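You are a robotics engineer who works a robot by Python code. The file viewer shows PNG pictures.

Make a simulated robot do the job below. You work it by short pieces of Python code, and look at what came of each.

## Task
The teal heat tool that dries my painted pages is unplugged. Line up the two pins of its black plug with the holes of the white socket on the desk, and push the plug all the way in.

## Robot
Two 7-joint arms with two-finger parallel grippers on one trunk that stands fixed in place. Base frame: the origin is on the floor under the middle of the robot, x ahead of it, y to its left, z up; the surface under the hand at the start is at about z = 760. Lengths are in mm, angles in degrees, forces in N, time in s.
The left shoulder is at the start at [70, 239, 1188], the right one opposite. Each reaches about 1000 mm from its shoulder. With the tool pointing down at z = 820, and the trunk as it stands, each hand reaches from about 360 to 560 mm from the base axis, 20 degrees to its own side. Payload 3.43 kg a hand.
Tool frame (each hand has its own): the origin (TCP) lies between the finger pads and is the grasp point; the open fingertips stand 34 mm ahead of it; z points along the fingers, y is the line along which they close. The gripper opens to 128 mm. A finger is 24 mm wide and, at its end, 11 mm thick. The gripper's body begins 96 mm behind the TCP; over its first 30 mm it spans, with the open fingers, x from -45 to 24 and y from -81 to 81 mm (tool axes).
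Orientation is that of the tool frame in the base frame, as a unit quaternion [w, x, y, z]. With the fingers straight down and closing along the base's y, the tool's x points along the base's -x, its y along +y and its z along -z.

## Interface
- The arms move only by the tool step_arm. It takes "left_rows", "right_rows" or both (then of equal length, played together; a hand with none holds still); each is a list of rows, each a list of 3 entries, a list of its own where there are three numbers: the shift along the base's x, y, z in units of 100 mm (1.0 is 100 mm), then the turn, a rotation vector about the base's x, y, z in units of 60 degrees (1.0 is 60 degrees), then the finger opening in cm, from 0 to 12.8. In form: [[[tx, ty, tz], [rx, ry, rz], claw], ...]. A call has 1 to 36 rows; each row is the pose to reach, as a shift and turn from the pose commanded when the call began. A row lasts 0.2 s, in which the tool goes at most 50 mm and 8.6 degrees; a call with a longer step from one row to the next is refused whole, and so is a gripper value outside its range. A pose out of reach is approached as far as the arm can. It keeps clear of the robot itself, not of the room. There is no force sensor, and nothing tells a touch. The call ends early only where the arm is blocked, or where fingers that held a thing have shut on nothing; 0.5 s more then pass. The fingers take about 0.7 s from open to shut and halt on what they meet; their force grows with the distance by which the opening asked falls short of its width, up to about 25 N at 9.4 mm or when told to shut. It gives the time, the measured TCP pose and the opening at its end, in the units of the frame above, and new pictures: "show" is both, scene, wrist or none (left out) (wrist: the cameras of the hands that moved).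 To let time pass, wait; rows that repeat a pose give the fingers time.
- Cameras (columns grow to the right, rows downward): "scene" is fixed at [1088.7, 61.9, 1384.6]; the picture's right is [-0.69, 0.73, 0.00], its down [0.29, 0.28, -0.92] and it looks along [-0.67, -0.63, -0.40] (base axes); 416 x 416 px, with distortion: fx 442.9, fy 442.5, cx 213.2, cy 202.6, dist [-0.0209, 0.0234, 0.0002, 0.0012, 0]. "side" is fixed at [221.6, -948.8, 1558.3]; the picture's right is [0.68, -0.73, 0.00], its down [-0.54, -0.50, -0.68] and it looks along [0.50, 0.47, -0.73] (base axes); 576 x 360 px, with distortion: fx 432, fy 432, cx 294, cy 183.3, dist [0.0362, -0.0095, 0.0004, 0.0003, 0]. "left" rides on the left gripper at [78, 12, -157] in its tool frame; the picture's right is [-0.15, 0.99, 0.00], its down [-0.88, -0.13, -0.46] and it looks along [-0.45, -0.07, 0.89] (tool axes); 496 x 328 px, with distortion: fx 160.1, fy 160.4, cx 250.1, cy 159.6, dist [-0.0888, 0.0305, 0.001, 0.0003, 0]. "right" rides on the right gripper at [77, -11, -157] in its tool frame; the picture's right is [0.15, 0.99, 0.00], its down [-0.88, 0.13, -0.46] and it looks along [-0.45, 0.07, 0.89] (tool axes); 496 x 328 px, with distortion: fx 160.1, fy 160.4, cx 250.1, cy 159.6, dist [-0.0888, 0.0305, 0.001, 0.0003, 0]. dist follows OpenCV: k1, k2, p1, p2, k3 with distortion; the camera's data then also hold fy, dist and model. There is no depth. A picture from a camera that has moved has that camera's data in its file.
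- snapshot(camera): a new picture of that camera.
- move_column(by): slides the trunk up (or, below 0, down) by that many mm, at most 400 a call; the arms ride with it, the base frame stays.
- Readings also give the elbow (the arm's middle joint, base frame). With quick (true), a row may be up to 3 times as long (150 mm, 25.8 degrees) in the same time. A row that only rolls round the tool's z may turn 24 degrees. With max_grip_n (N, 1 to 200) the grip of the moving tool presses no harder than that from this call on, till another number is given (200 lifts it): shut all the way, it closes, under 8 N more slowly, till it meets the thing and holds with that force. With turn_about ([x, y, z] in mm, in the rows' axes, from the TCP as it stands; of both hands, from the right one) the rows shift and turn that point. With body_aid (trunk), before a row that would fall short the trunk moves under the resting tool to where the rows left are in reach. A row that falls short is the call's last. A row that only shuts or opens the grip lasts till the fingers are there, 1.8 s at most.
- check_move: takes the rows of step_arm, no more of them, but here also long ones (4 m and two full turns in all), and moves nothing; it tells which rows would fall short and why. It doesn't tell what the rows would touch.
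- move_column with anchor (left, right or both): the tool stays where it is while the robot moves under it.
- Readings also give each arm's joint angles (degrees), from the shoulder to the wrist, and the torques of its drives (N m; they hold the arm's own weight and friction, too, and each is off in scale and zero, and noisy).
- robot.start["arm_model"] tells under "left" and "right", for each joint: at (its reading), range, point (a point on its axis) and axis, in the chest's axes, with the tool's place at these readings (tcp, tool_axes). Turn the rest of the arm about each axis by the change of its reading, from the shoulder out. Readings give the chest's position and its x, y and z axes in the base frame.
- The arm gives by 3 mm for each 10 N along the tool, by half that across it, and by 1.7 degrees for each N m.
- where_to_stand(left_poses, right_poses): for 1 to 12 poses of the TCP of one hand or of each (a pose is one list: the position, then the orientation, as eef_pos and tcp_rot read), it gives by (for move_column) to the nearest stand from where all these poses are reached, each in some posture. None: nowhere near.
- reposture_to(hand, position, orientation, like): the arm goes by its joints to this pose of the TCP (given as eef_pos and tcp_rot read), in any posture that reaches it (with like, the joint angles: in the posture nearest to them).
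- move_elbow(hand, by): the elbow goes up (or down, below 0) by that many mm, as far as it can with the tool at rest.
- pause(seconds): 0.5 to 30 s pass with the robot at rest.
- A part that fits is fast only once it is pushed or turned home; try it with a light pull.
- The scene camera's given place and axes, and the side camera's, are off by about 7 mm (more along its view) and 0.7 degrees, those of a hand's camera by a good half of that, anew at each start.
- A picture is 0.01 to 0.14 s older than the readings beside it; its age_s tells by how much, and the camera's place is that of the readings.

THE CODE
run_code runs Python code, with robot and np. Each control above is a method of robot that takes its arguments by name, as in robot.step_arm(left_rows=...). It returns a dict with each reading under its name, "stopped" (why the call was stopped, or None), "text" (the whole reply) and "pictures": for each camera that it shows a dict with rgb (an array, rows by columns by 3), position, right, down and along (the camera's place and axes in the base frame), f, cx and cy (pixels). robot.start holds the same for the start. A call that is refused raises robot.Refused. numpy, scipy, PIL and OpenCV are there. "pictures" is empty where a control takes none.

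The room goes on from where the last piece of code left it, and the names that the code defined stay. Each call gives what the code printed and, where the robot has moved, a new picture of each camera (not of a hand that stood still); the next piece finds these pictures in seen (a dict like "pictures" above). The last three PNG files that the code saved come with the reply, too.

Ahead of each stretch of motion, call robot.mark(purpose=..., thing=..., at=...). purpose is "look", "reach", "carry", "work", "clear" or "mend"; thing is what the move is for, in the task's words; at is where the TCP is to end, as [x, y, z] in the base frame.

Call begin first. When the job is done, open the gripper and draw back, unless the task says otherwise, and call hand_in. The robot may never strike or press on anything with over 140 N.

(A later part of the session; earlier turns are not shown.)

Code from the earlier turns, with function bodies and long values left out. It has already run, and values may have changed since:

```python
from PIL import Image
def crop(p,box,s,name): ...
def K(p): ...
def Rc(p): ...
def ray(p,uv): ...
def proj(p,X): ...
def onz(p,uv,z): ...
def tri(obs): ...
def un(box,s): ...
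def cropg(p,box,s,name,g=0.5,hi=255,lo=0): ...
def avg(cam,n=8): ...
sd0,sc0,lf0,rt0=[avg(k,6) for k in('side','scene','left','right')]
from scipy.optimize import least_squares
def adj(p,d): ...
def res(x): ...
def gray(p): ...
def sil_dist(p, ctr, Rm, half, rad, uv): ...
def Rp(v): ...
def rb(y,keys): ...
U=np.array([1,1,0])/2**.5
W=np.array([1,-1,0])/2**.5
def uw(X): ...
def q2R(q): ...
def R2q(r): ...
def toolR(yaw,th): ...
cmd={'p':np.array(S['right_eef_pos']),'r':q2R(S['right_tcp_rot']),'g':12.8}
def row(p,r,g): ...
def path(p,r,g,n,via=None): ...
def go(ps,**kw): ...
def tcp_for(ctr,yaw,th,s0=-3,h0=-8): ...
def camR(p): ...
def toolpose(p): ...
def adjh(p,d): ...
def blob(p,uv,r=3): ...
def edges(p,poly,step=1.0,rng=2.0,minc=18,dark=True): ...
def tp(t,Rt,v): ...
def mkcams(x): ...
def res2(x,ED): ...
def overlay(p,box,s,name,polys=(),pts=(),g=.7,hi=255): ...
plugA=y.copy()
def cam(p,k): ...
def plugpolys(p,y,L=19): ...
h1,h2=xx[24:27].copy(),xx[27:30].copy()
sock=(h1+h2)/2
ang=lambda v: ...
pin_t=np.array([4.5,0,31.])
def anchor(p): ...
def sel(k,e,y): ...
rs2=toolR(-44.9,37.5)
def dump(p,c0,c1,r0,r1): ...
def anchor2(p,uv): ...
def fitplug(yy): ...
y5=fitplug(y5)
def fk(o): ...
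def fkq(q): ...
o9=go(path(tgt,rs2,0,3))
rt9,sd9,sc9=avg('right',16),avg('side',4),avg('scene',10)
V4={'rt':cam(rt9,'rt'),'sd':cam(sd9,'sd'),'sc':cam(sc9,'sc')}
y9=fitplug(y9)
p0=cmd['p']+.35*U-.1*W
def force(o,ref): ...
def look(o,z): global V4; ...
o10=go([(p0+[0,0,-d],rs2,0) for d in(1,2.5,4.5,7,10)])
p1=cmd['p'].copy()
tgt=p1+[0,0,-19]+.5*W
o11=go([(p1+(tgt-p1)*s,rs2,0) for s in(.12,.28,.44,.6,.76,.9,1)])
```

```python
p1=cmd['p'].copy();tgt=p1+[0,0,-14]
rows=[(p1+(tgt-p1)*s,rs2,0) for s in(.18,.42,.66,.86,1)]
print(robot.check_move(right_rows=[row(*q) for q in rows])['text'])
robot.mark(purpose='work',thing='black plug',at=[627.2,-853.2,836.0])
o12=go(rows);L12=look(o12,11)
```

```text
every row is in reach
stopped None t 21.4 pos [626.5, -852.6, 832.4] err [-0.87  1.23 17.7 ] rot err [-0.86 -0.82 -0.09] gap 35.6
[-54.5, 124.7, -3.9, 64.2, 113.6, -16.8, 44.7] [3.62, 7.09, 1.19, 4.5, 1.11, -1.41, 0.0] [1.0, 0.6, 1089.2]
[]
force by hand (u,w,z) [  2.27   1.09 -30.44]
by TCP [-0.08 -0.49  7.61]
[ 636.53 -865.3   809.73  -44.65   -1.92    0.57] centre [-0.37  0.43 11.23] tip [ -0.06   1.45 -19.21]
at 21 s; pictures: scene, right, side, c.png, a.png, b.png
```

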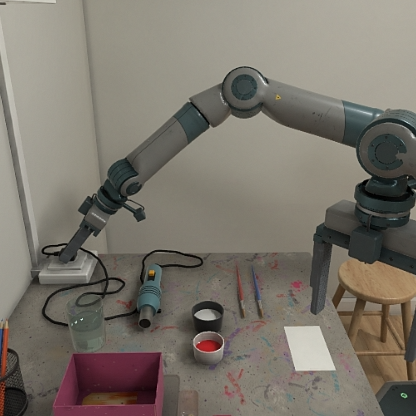

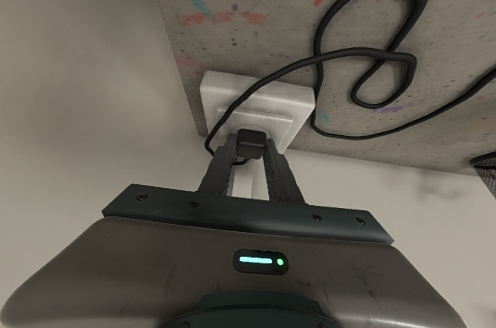

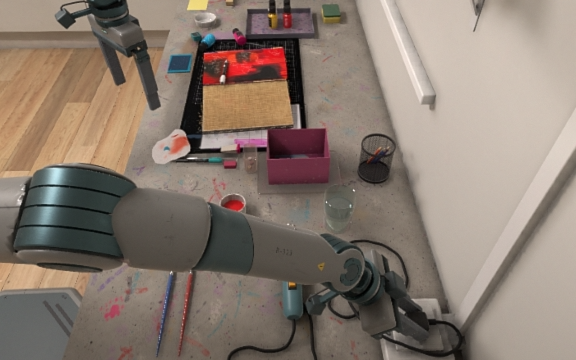

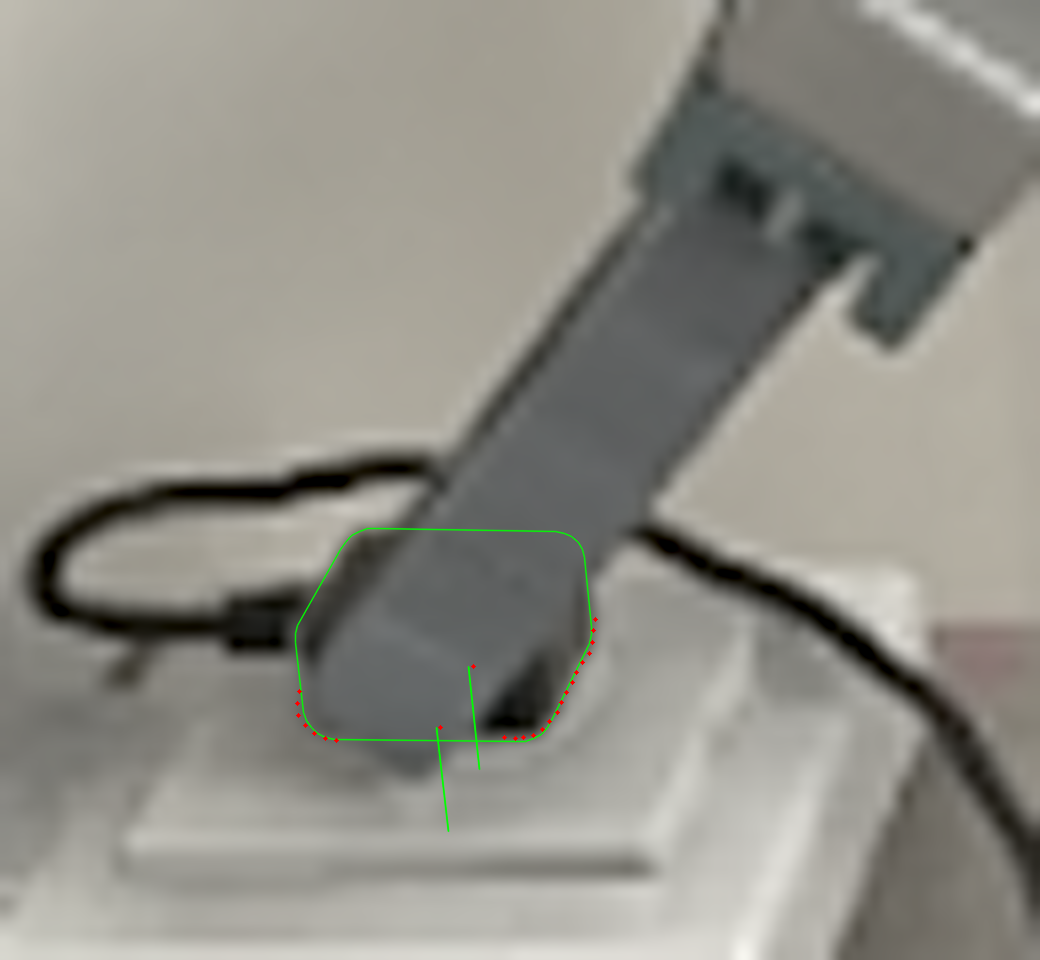

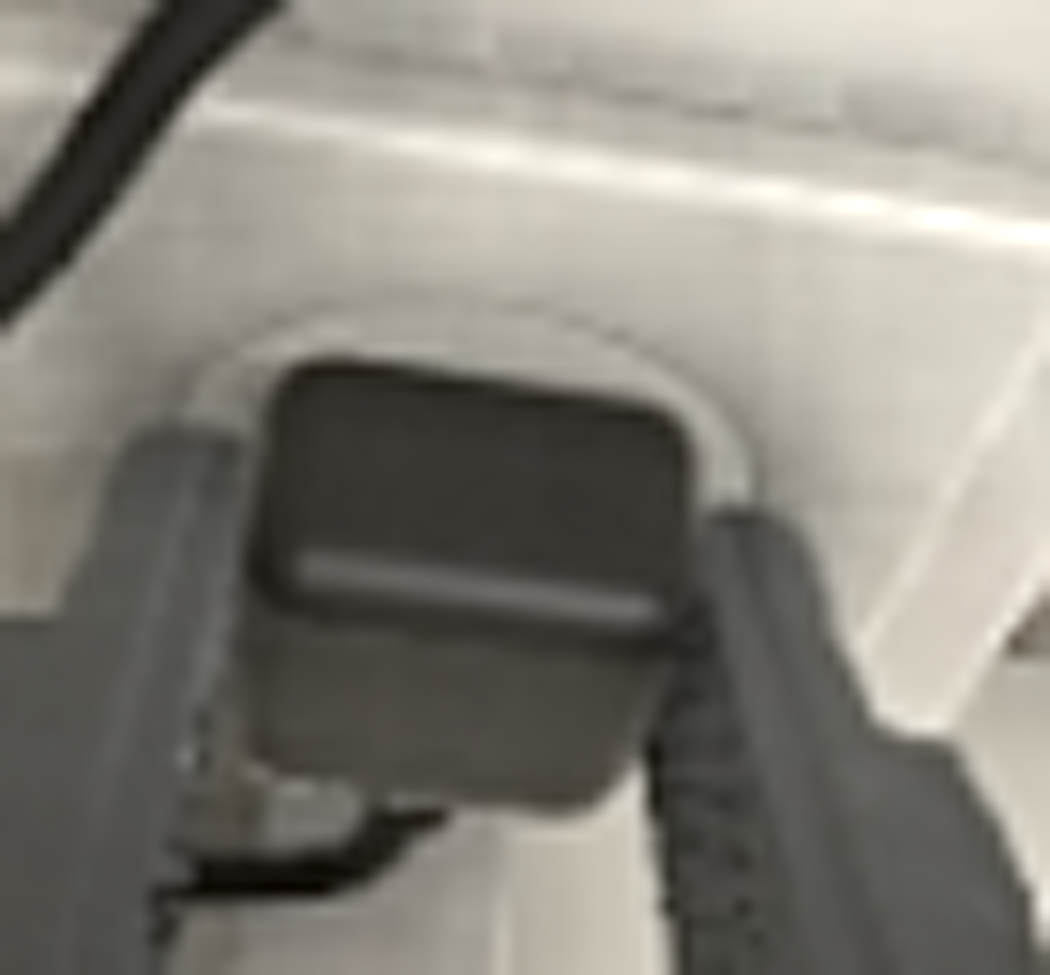

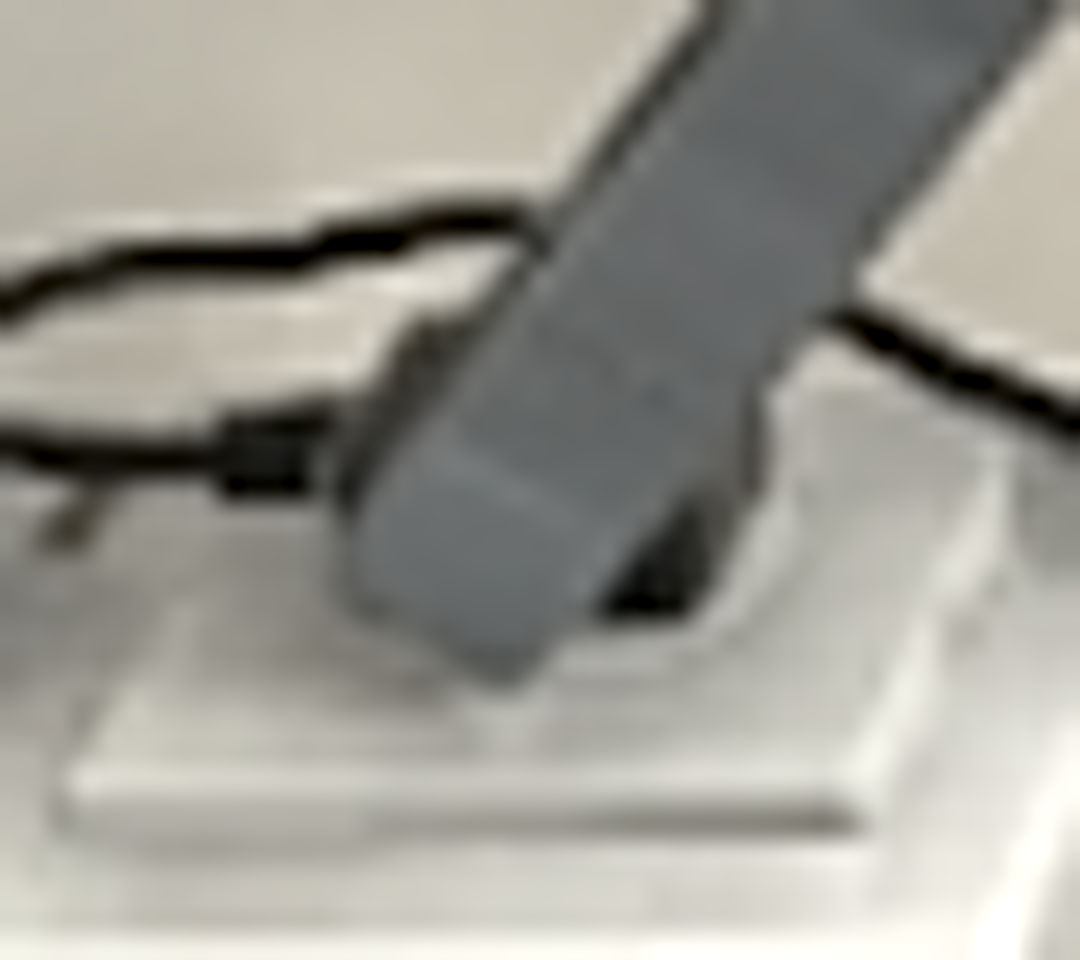

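```python
p1=cmd['p'].copy();tgt=np.array([626.9,-853.3,835.8])
robot.mark(purpose='work',thing='black plug',at=[float(v) for v in tgt])
o13=go(path(tgt,rs2,0,5));L13=look(o13,11)
```

```text
stopped None t 22.6 pos [626.8, -853.1, 832.7] err [-0.1  0.2 -3.1] rot err [-0.41 -0.38 -0.15] gap 34.9
[-52.2, 124.6, -5.0, 65.7, 112.8, -17.6, 45.2] [22.15, 16.83, 3.67, -8.49, -0.29, 0.24, 0.0] [4.4, -4.5, 1087.2]
[]
force by hand (u,w,z) [-3.98 -6.97  7.73]
by TCP [0.11 0.56 7.33]
[ 636.75 -865.34  810.    -44.76   -0.73    0.56] centre [-0.25  0.61 11.5 ] tip [  0.05   1.   -18.95]
at 23 s; pictures: scene, side, c.png, a.png, b.png
```

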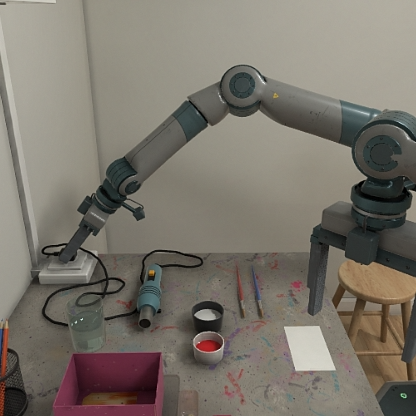

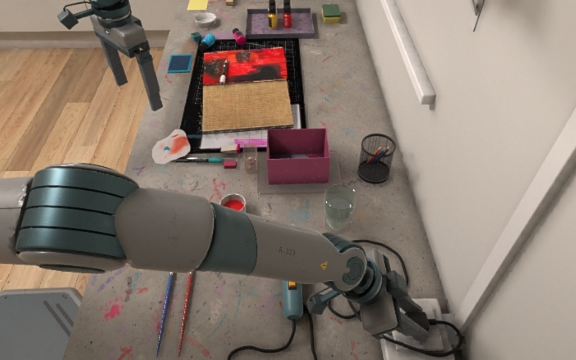

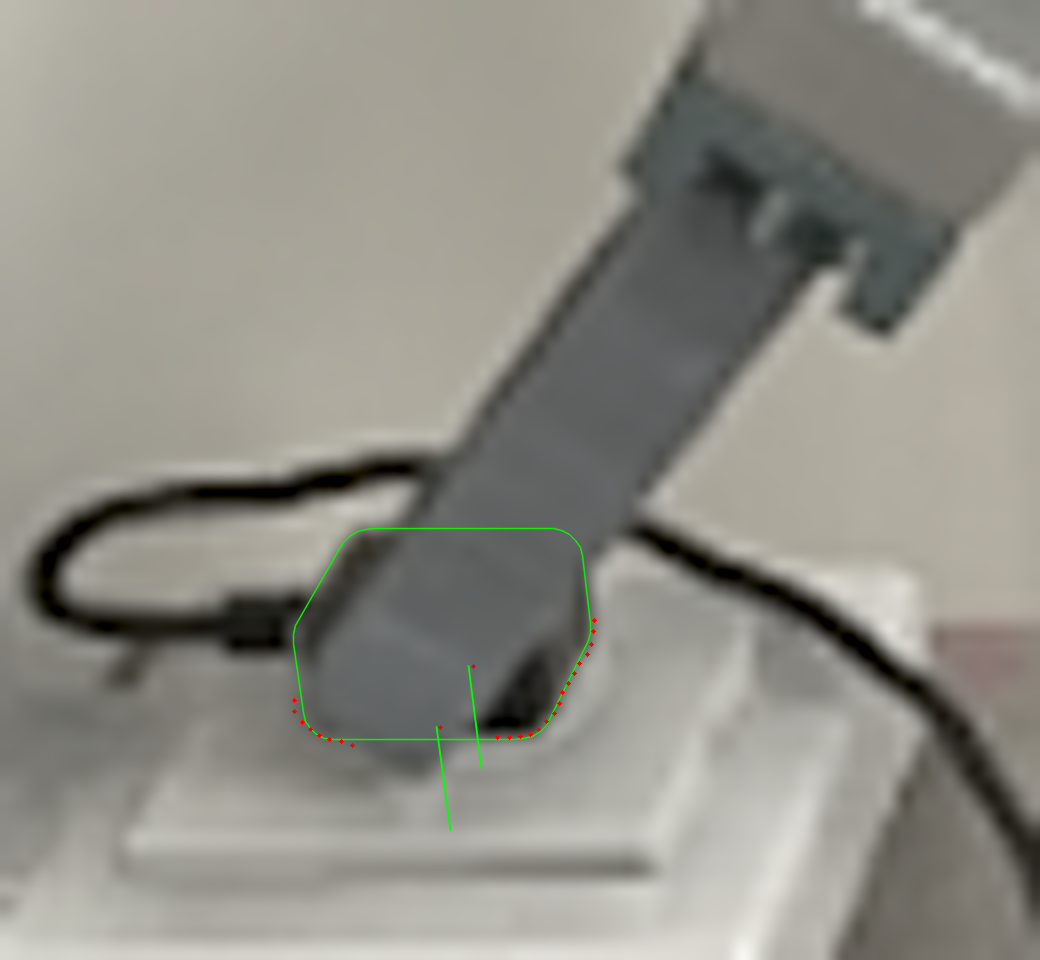

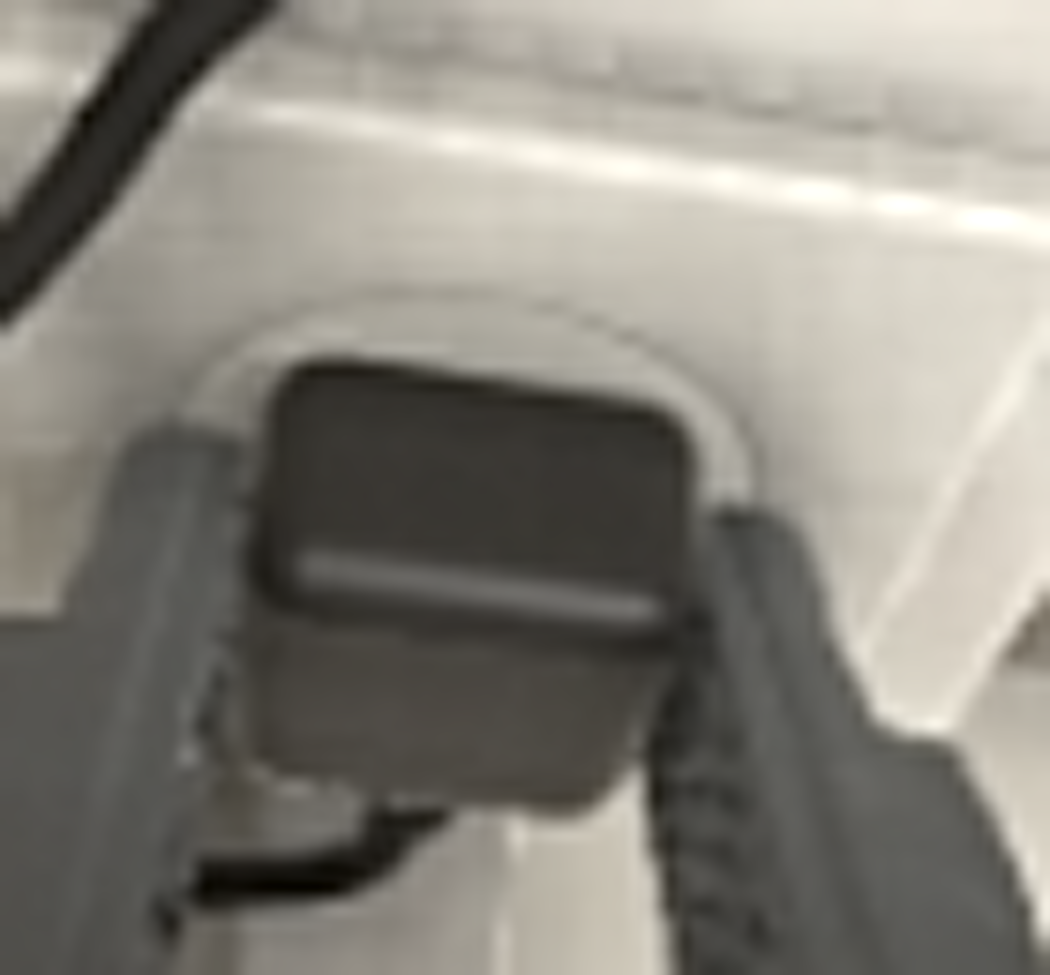

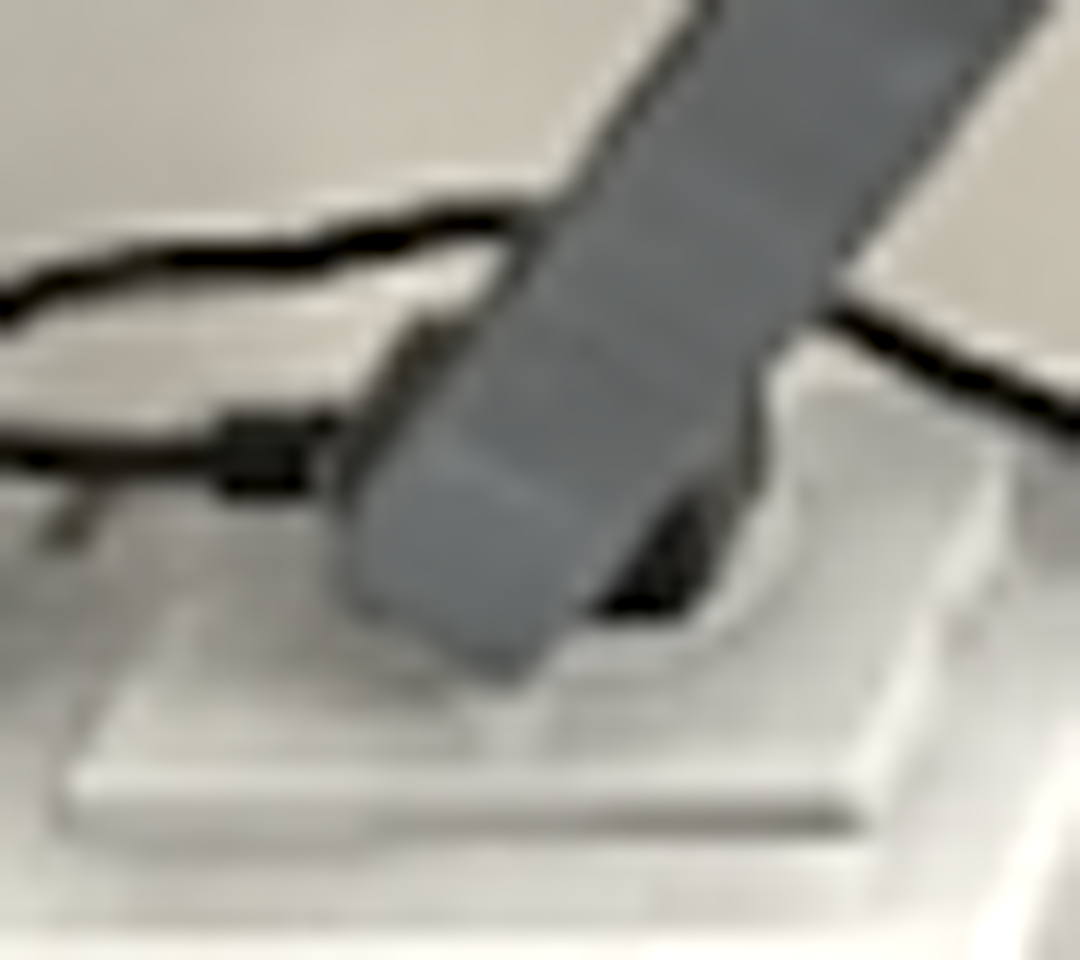

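```python
p1=cmd['p'].copy();tgt=p1-rs2.apply([0,0,60])+[0,0,12]
robot.mark(purpose='clear',thing='black plug',at=[float(v) for v in tgt])
rows=[(p1,rs2,4.6)]+[(p1+(tgt-p1)*s,rs2,4.6) for s in(.04,.18,.42,.68,.9,1)]
o14=go(rows)
rtE,sdE,scE=avg('right',16),avg('side',6),avg('scene',8)
cropg(rtE,(220,85,290,150),15,'a.png',.8,190,0);cropg(scE,(45,235,90,275),24,'b.png',.8,185,0);cropg(sdE,(385,295,450,350),16,'c.png',.8,210,0)
```

```text
stopped None t 25.3 pos [599.1, -828.1, 896.6] err [-1.93 -0.58  1.2 ] rot err [ 0.13  0.07 -0.04] gap 46.0
[-37.3, 128.7, -17.0, 76.5, 112.2, -18.3, 48.3] [17.18, 20.16, 4.13, -7.06, -0.11, 0.43, 0.0] [4.8, -3.4, 1088.5]
at 25 s; pictures: scene, right, side, a.png, b.png, c.png
```

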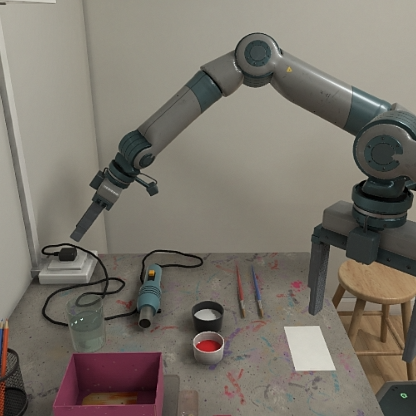

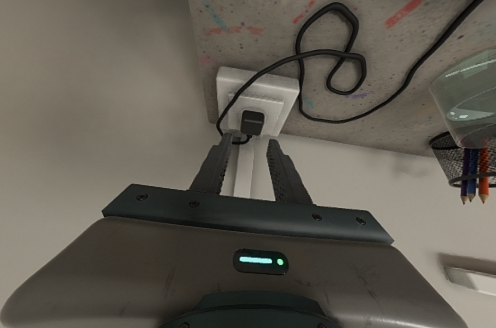

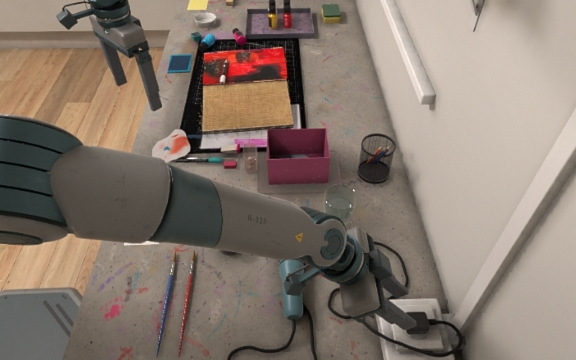

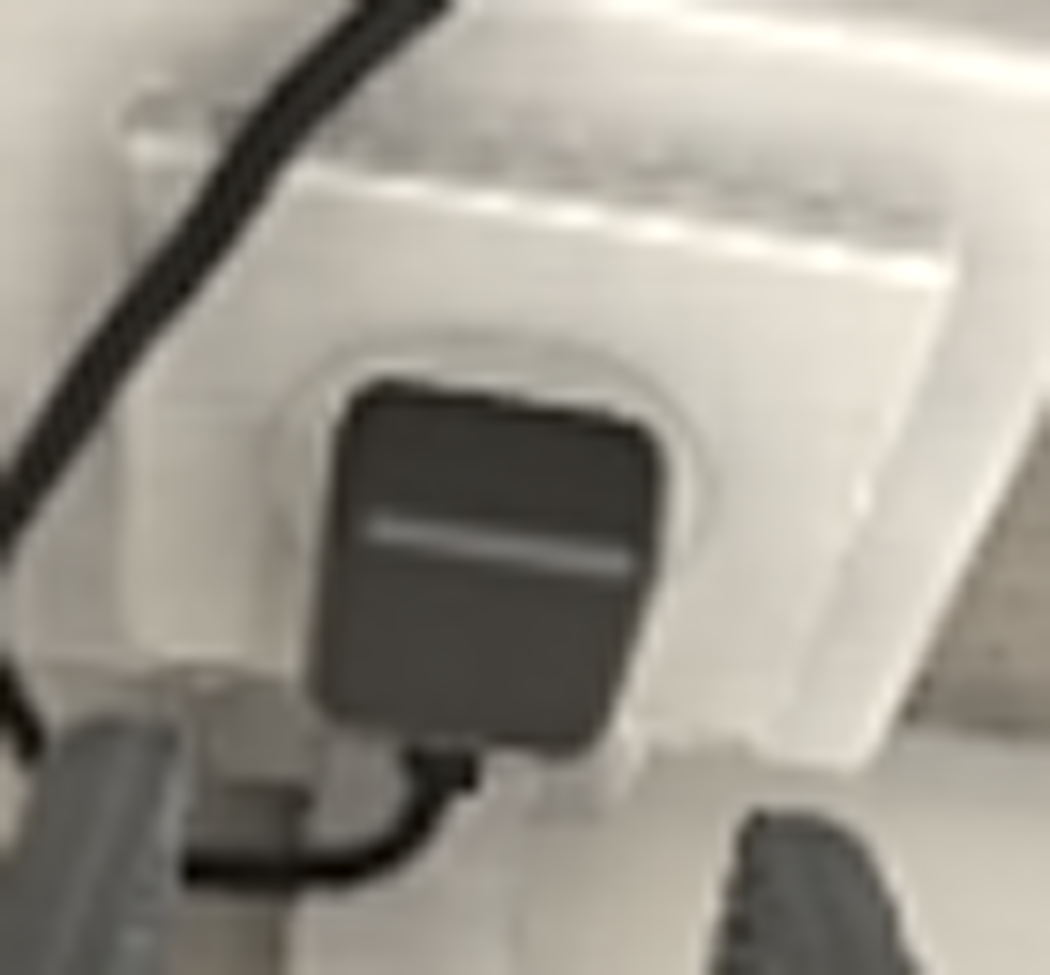

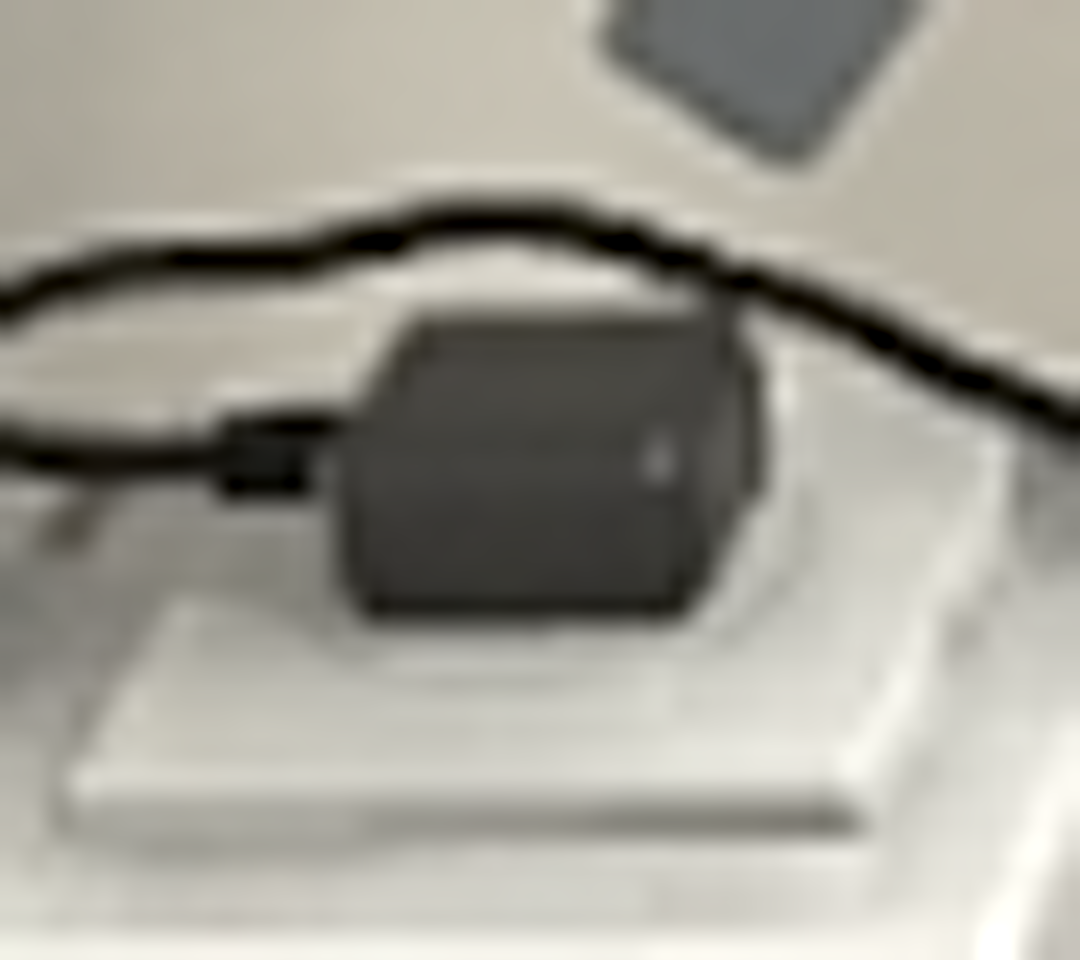

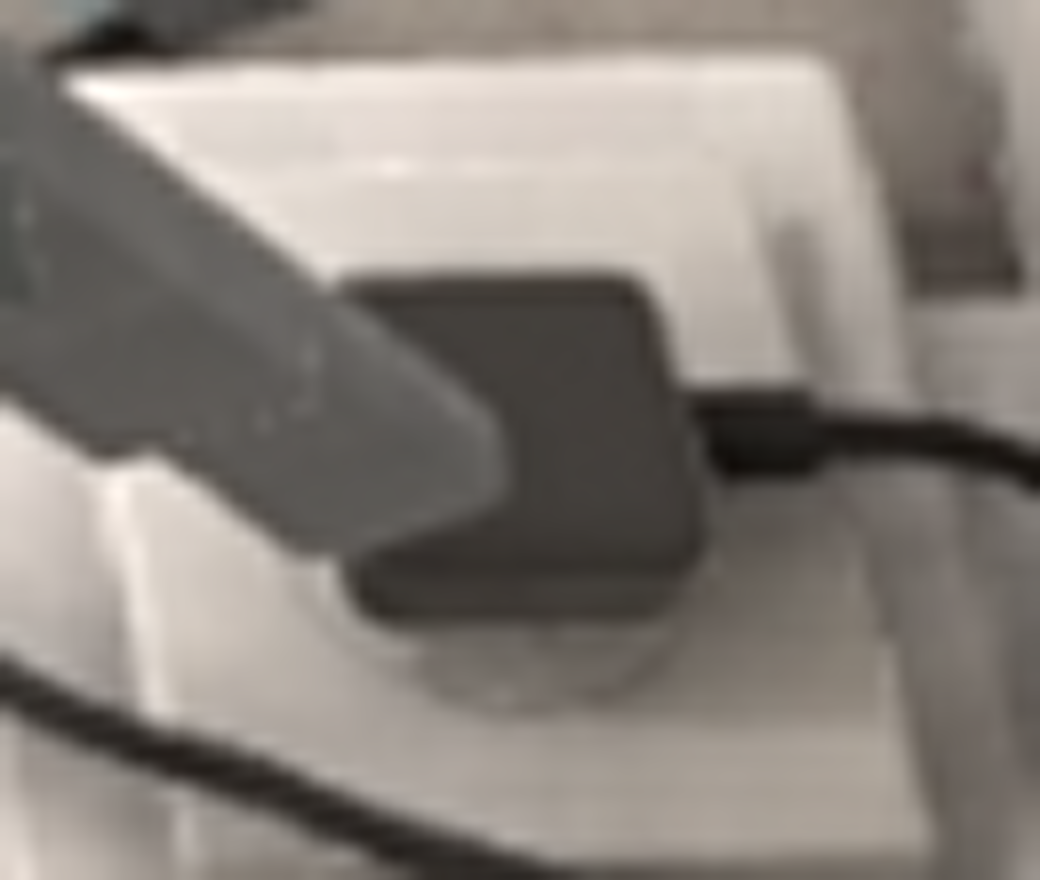

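```python
VE={'sd':cam(sdE,'sd'),'sc':cam(scE,'sc')}
yE=plugA.copy();yE[:6]=np.r_[sock+[0,0,11.5],-45,0,0]
for free_dims in(0,1):
  for it in range(3):
    ED={k:edges(VE[k],plugpolys(VE[k],yE)[0],.7) for k in VE}
    ED['sd']=ED['sd'][ED['sd'][:,0]>409]
    def rr(v):
        y=np.r_[v,plugA[len(v):]];r=[sil_dist(VE[k],y[:3],Rp(y[3:6]),y[6:9],y[9],ED[k])[0]/.2 for k in VE]
        r.append([(v[3]+45)/.5,v[4]/1,v[5]/.3]);return np.concatenate(r)
    n=10 if free_dims else 6
    yE[:n]=least_squares(rr,yE[:n],loss='soft_l1').x
  print(yE,uw(yE[:3]-sock),'gap',yE[2]-yE[8]-sock[2])
yF=plugA.copy();yF[:6]=np.r_[sock+[0,0,plugA[8]],-45,0,0]
overlay(VE['sc'],(45,235,90,275),24,'a.png',plugpolys(VE['sc'],yF,0),ED['sc'],hi=200)
overlay(VE['sd'],(385,295,450,350),16,'b.png',plugpolys(VE['sd'],yF,0),ED['sd'],hi=220)
d=np.abs(gray(scE)/gray(scE).mean()-gray(sc0)/gray(sc0).mean())
Image.fromarray(np.vstack([sc0['rgb'][230:],scE['rgb'][230:]]).astype('uint8')).resize((1248,1116),Image.BICUBIC).save('c.png')
```

```text
[ 636.78 -864.57  810.68  -45.92   -0.63   -0.1    19.33   17.24   11.46
    5.16] [ 0.31  0.09 12.18] gap 0.7248511750644866
[ 636.77 -864.59  810.7   -45.51    0.04    0.2    19.73   17.45   12.35
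    6.54] [ 0.3  0.1 12.2] gap -0.14309489702452538
at 25 s; pictures: a.png, b.png, c.png
```

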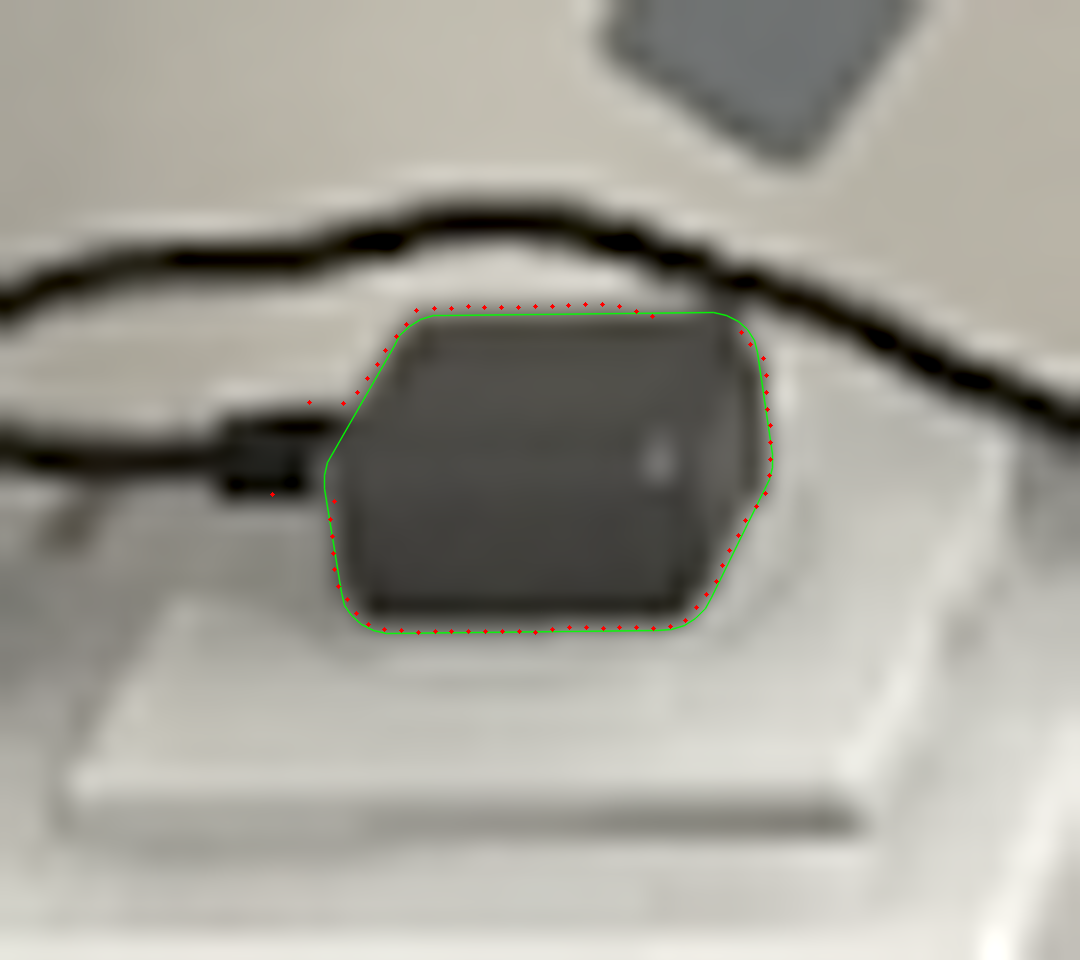

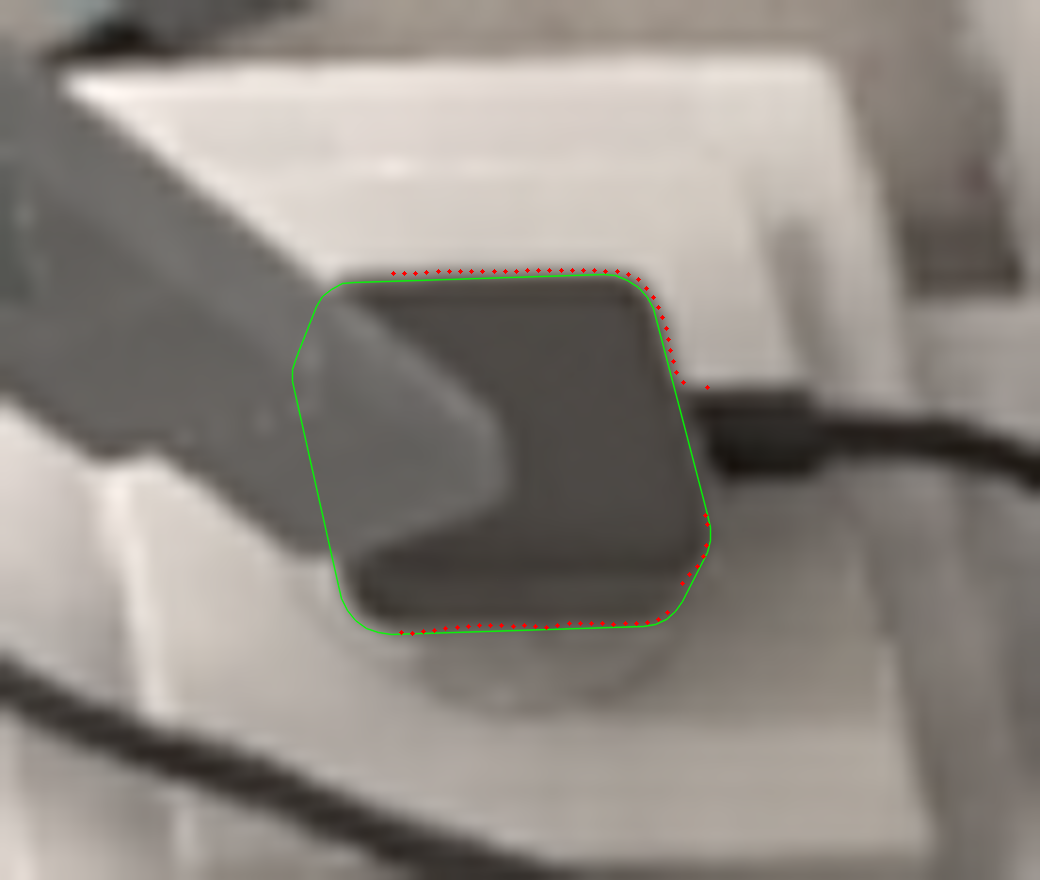

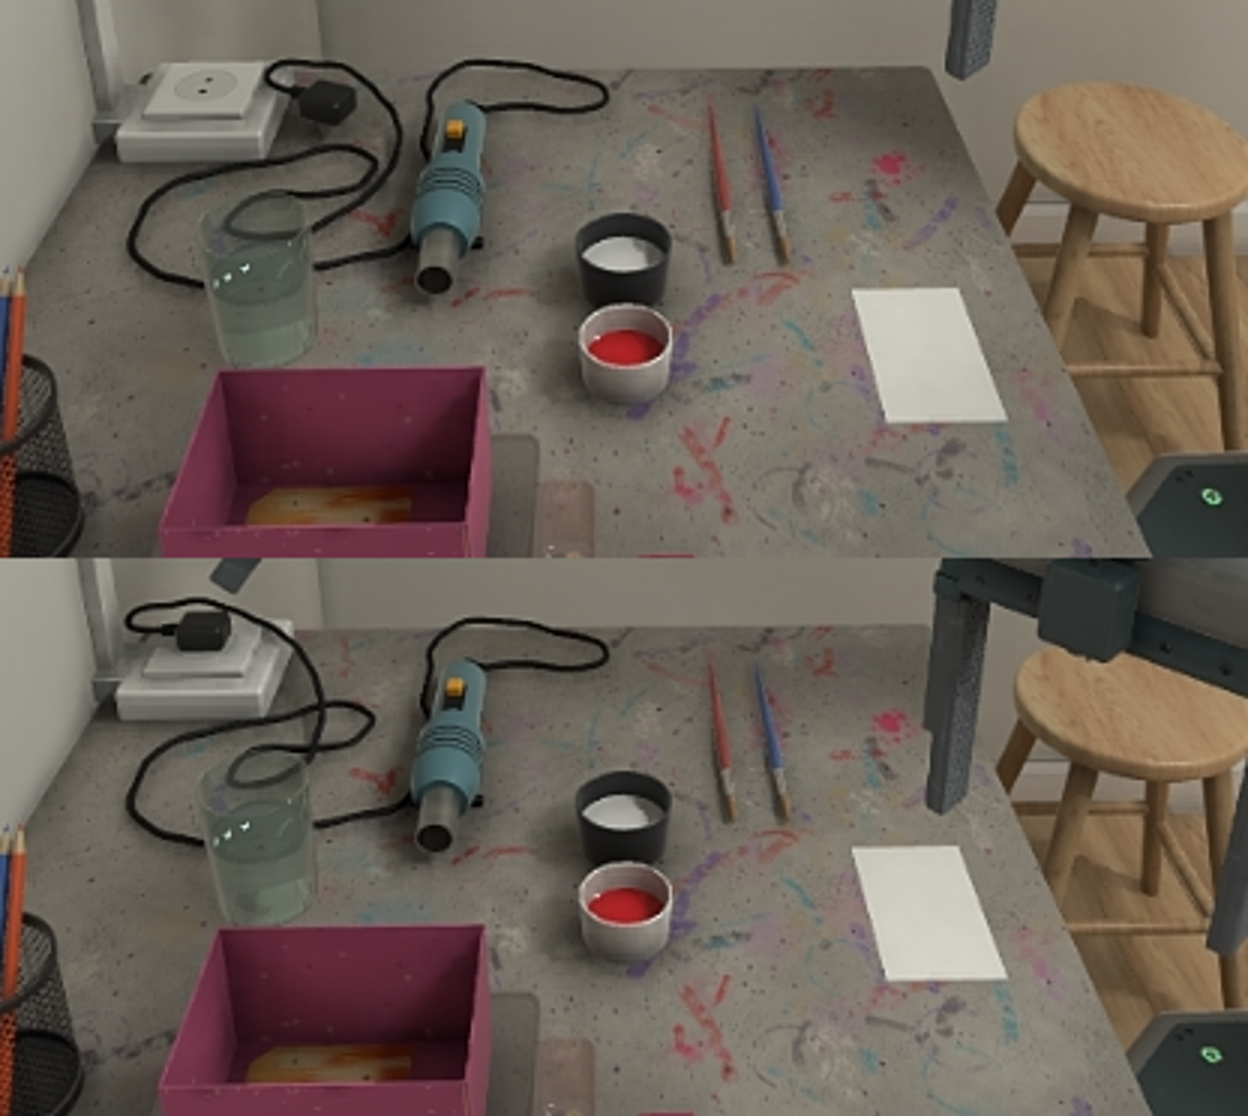

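```python
pc=sock+[0,0,23.9]-rs2.apply([12,0,34])+[1,0,0]
rows=path(pc+[0,0,4],rs2,0,6,via=[pc+[0,0,25]]);rows=[(p,r,max(0,4.6-1.6*(i+1))) for i,(p,r,g) in enumerate(rows)]
rows+=[(pc+[0,0,-d]+W*d*.03,rs2,0) for d in(0,4,9,14,19,23,26)]
print(pc,robot.check_move(right_rows=[row(*q) for q in rows])['text'])
robot.mark(purpose='work',thing='black plug',at=[float(v) for v in pc])
o15=go(rows);force(o15,o9);print(o15['text'][-520:])
scP=avg('scene',8);rtP=avg('right',8)
overlay(cam(scP,'sc'),(45,235,90,275),24,'a.png',plugpolys(VE['sc'],yF,0),hi=200);cropg(rtP,(220,95,290,160),15,'b.png',.8,190,0)
dump(scE,52,80,250,264);dump(scP,52,80,250,264)
```

```text
[ 629.58 -856.84  856.68] every row is in reach
stopped None t 28.2 pos [629.0, -854.7, 856.5] err [-1.13  2.69 25.82] rot err [-1.23 -1.06 -0.06] gap 0.0
[-52.6, 124.3, -2.7, 63.1, 114.6, -19.8, 41.8] [-3.58, 5.69, 0.67, 9.41, 1.79, -1.64, 0.17] [-1.6, 2.6, 1087.9]
force by hand (u,w,z) [  8.36   8.32 -46.33]
198.8, 1188.9]
right_eef_pos: [629.0, -854.7, 856.5]
right_tcp_rot: [0.309, 0.36, 0.871, -0.129]
right_finger_gap: 0.0
right_joint angles: [-52.6, 124.3, -2.7, 63.1, 114.6, -19.8, 41.8]
right_joint torques: [-3.58, 5.69, 0.67, 9.41, 1.79, -1.64, 0.17]
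right_elbow: [278.3, -595.5, 1206.6]
right joints allow a turn about the tool's z of: [160.0, -220.0]
trunk travel left (down, up): [-568.0, 372.0]
chest position: [-1.6, 2.6, 1087.9]
chest axes: [[1.0, -0.0007, 0.0014], [0.0007, 1.0, -0.0028], [-0.0013, 0.0028, 1.0]]
     52  53  54  55  56  57  58  59  60  61  62  63  64  65  66  67  68  69  70  71  72  73  74  75  76  77  78  79
250 109 110 117 119 123 126 129 128  80  32  33  37  36  36  36  37  37  37  36  36  37  35  34  31  42 136 126 126
251 109 117 128 125 114 104 103  95  48  32  36  36  36  37  37  37  37  37  37  37  35  34  35  40  40 147 133 124
252  92  94  39  25  12   8  11  30  32  33  35  35  35  35  35  35  34  35  34  34  35  34  36  46  40 126 129 123
253  27  25   9  12  13  11  22  29  31  32  32  33  33  32  33  31  32  33  31  33  51  36  43  48  39 115 129 124
254   8  10   7  10   9   7  42  30  33  33  34  33  34  34  34  34  34  34  34  38  62  35  44  48  39 119 130 126
255  72  63  11   9   9  11  41  27  32  31  31  31  31  32  31  31  31  31  31  30  31  27  40  45  53 121 117 126
256  83  83  80  82  81  80  65  25  27  29  28  28  28  29  29  28  28  28  27  28  29  25  36  46 107 127 114 126
257  81  83  83  80  79  82  69  25  26  26  27  27  28  28  27  27  28  27  27  28  28  26  32  70 125 125 117 127
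258  81  84  81  78  78  80  68  27  23  26  26  27  27  27  26  27  26  27  25  26  27  22  35 101 125 122 117 130
259  84  85  81  78  79  79  70  37  19  22  24  24  24  25  25  24  23  24  23  24  23  17  58 119 121 111 128 133
260 110 104  98  93  86  79  77  64  21  19  18  18  19  20  19  20  23  21  21  22  19  41 112 124 116 126 131 136
261 112 103 103 102 102  97  86  91  83  81  82  81  81  81  83  82  95  96  95 100 101 117 122 116 129 134 137 141
262 116 112 111 112 112 113 109 103 106 118 122 124 124 122 123 122 122 120 123 128 133 131 131 134 139 142 143 147
263 122 121 121 121 123 123 123 123 122 121 120 117 118 119 119 119 124 128 132 138 145 141 143 144 146 149 150 153
     52  53  54  55  56  57  58  59  60  61  62  63  64  65  66  67  68  69  70  71  72  73  74  75  76  77  78  79
250 112 115 123 125 128 130 132 138  82  19  25  46  51  51  54  30  15  20  23  24  26  28  29  29  38 130 120 118
251 112 106 102 101  92  64  39  45  26  17  19  22  36  41  34  16  19  22  23  23  26  27  30  38  42 130 121 115
252  84  81  32  25  19  15  11  33  22  19  20  19  19  18  17  16  19  20  21  21  23  27  33  47  43 114 121 115
253  24  25  11  13  14  12  27  29  22  23  22  22  22  21  21  21  23  23  23  23  36  30  39  49  42 107 121 117
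254   7  10   9  10  11   8  41  29  30  32  31  30  31  32  32  32  32  32  31  36  68  34  42  48  41 111 123 119
255  71  68  12   9   9   9  37  26  30  30  29  29  30  30  29  29  30  29  29  28  30  24  39  45  48 110 110 117
256  83  86  78  77  77  76  63  24  26  27  27  27  27  28  27  27  27  27  26  26  26  24  35  43  92 123 109 119
257  83  84  79  77  76  79  68  24  25  26  26  26  26  26  25  26  26  26  26  25  25  23  30  61 117 122 113 121
258  83  81  78  75  74  74  66  27  24  24  25  25  25  25  24  24  25  25  25  24  25  20  30  88 120 118 112 125
259  82  82  78  76  75  74  69  38  18  21  23  22  22  22  23  23  22  23  22  22  22  14  48 109 117 110 124 129
260 110 102  92  87  80  76  75  66  20  18  19  18  18  18  18  19  18  18  18  18  18  30  95 122 113 124 128 133
261 113 103 101 100 100  97  86  93  82  77  78  78  77  77  78  78  79  79  80  84  99 109 123 116 127 132 134 139
262 118 114 112 113 111 113 108 100 105 116 121 121 121 121 120 121 121 119 122 126 130 128 132 133 135 137 140 144
263 123 123 122 122 122 121 122 121 119 121 118 116 116 118 117 117 120 126 129 134 141 137 141 142 144 146 148 152
at 28 s; pictures: scene, right, left, side, a.png, b.png
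```

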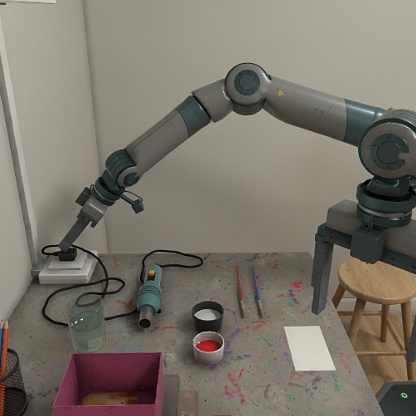

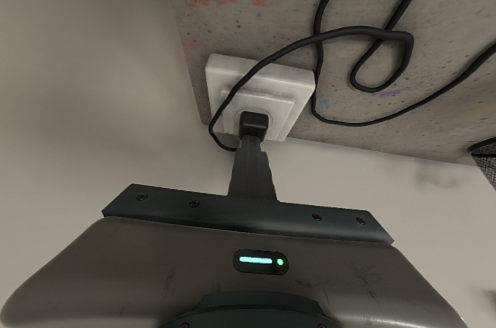

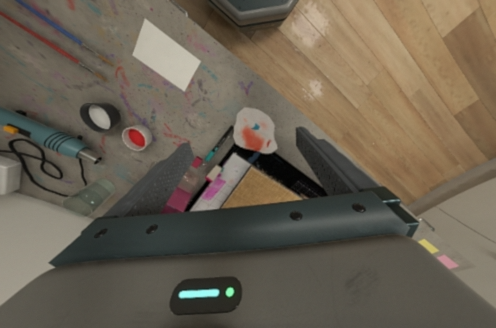

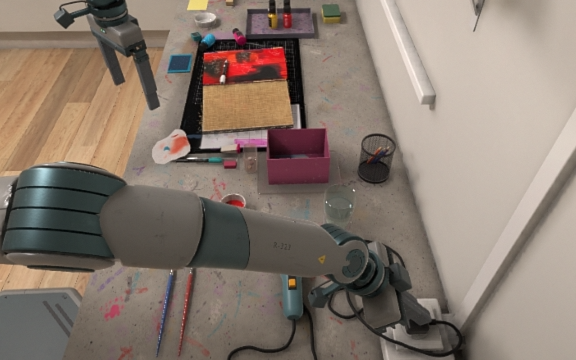

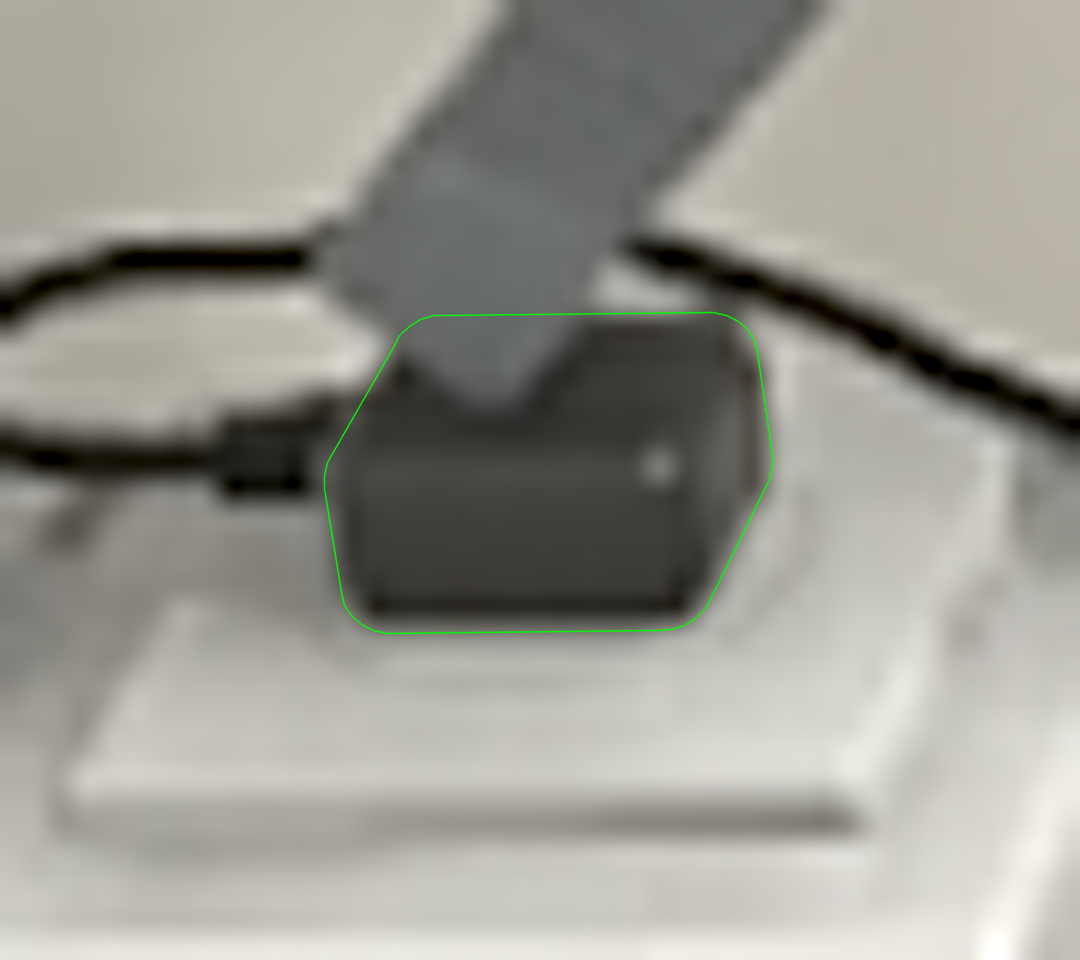

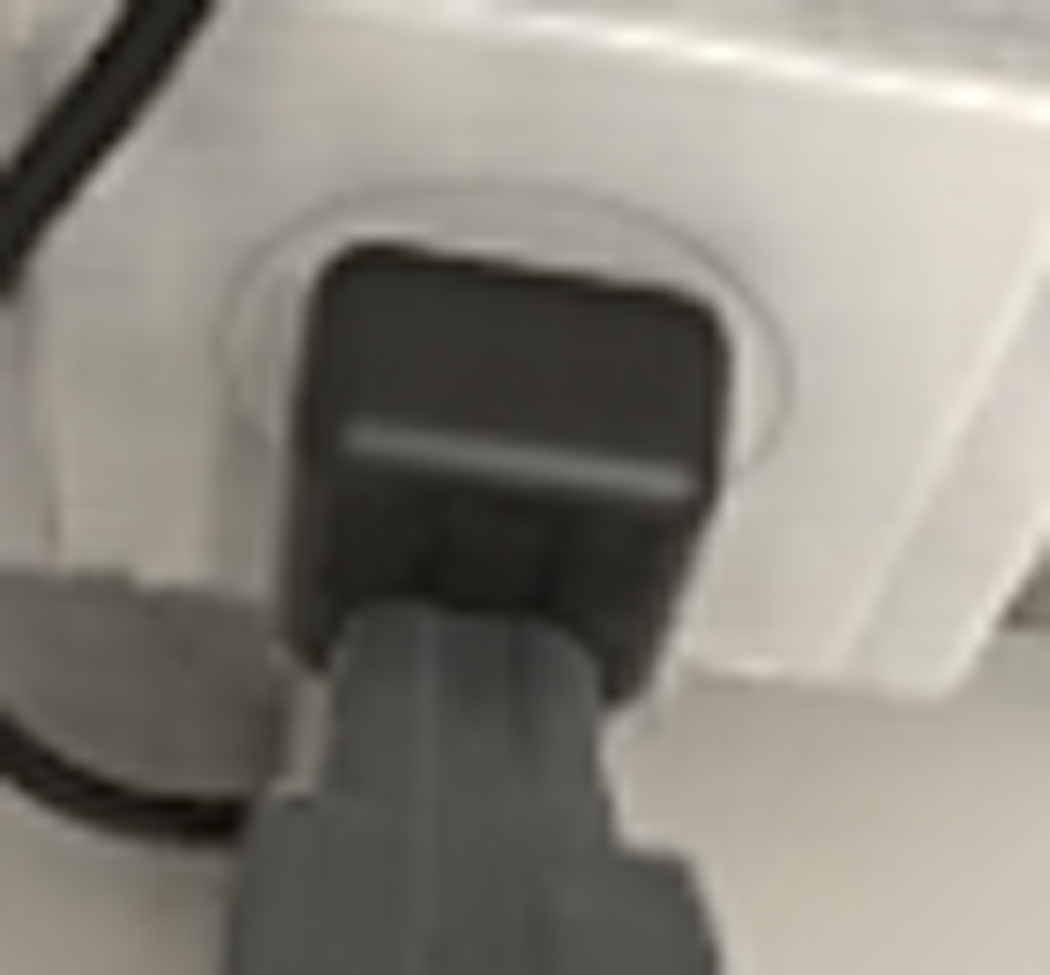

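```python
tgt=pc-95*W+[0,0,115]
rows=path(tgt,rs2,0,10,via=[pc+[0,0,25],pc-15*W+[0,0,70]])
rows=[(p,r,float(np.clip((i-3)*2.0,0,10))) for i,(p,r,g) in enumerate(rows)]
print([(uw(p-pc).round(),g) for p,r,g in rows]);print(robot.check_move(right_rows=[row(*q) for q in rows])['text'])
robot.mark(purpose='clear',thing='black plug',at=[float(v) for v in tgt])
o16=go(rows)
sdE,scE=avg('side',4),avg('scene',4);VE={'sd':cam(sdE,'sd'),'sc':cam(scE,'sc')}
overlay(VE['sc'],(45,235,90,275),20,'a.png',plugpolys(VE['sc'],yF,0),hi=200);cropg(sdE,(270,220,480,360),5,'b.png',.9)
```

```text
[(array([  0.,   1., -22.]), 0.0), (array([ -0.,   0., -10.]), 0.0), (array([-0., -2.,  6.]), 0.0), (array([ 0., -8., 26.]), 0.0), (array([  0., -17.,  47.]), 2.0), (array([  0., -32.,  67.]), 4.0), (array([ -0., -52.,  86.]), 6.0), (array([  0., -72., 101.]), 8.0), (array([  0., -88., 111.]), 10.0), (array([ -0., -95., 115.]), 10.0)]
every row is in reach
stopped None t 30.5 pos [562.1, -790.6, 972.6] err [-0.3  -0.94  0.92] rot err [-0.12  0.21  0.14] gap 99.7
[-22.1, 134.9, -26.1, 88.7, 109.6, -20.6, 52.6] [15.88, 21.06, 4.31, -6.84, -0.15, 0.39, -0.01] [3.5, -3.0, 1088.5]
at 31 s; pictures: scene, right, left, side, a.png, b.png
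```

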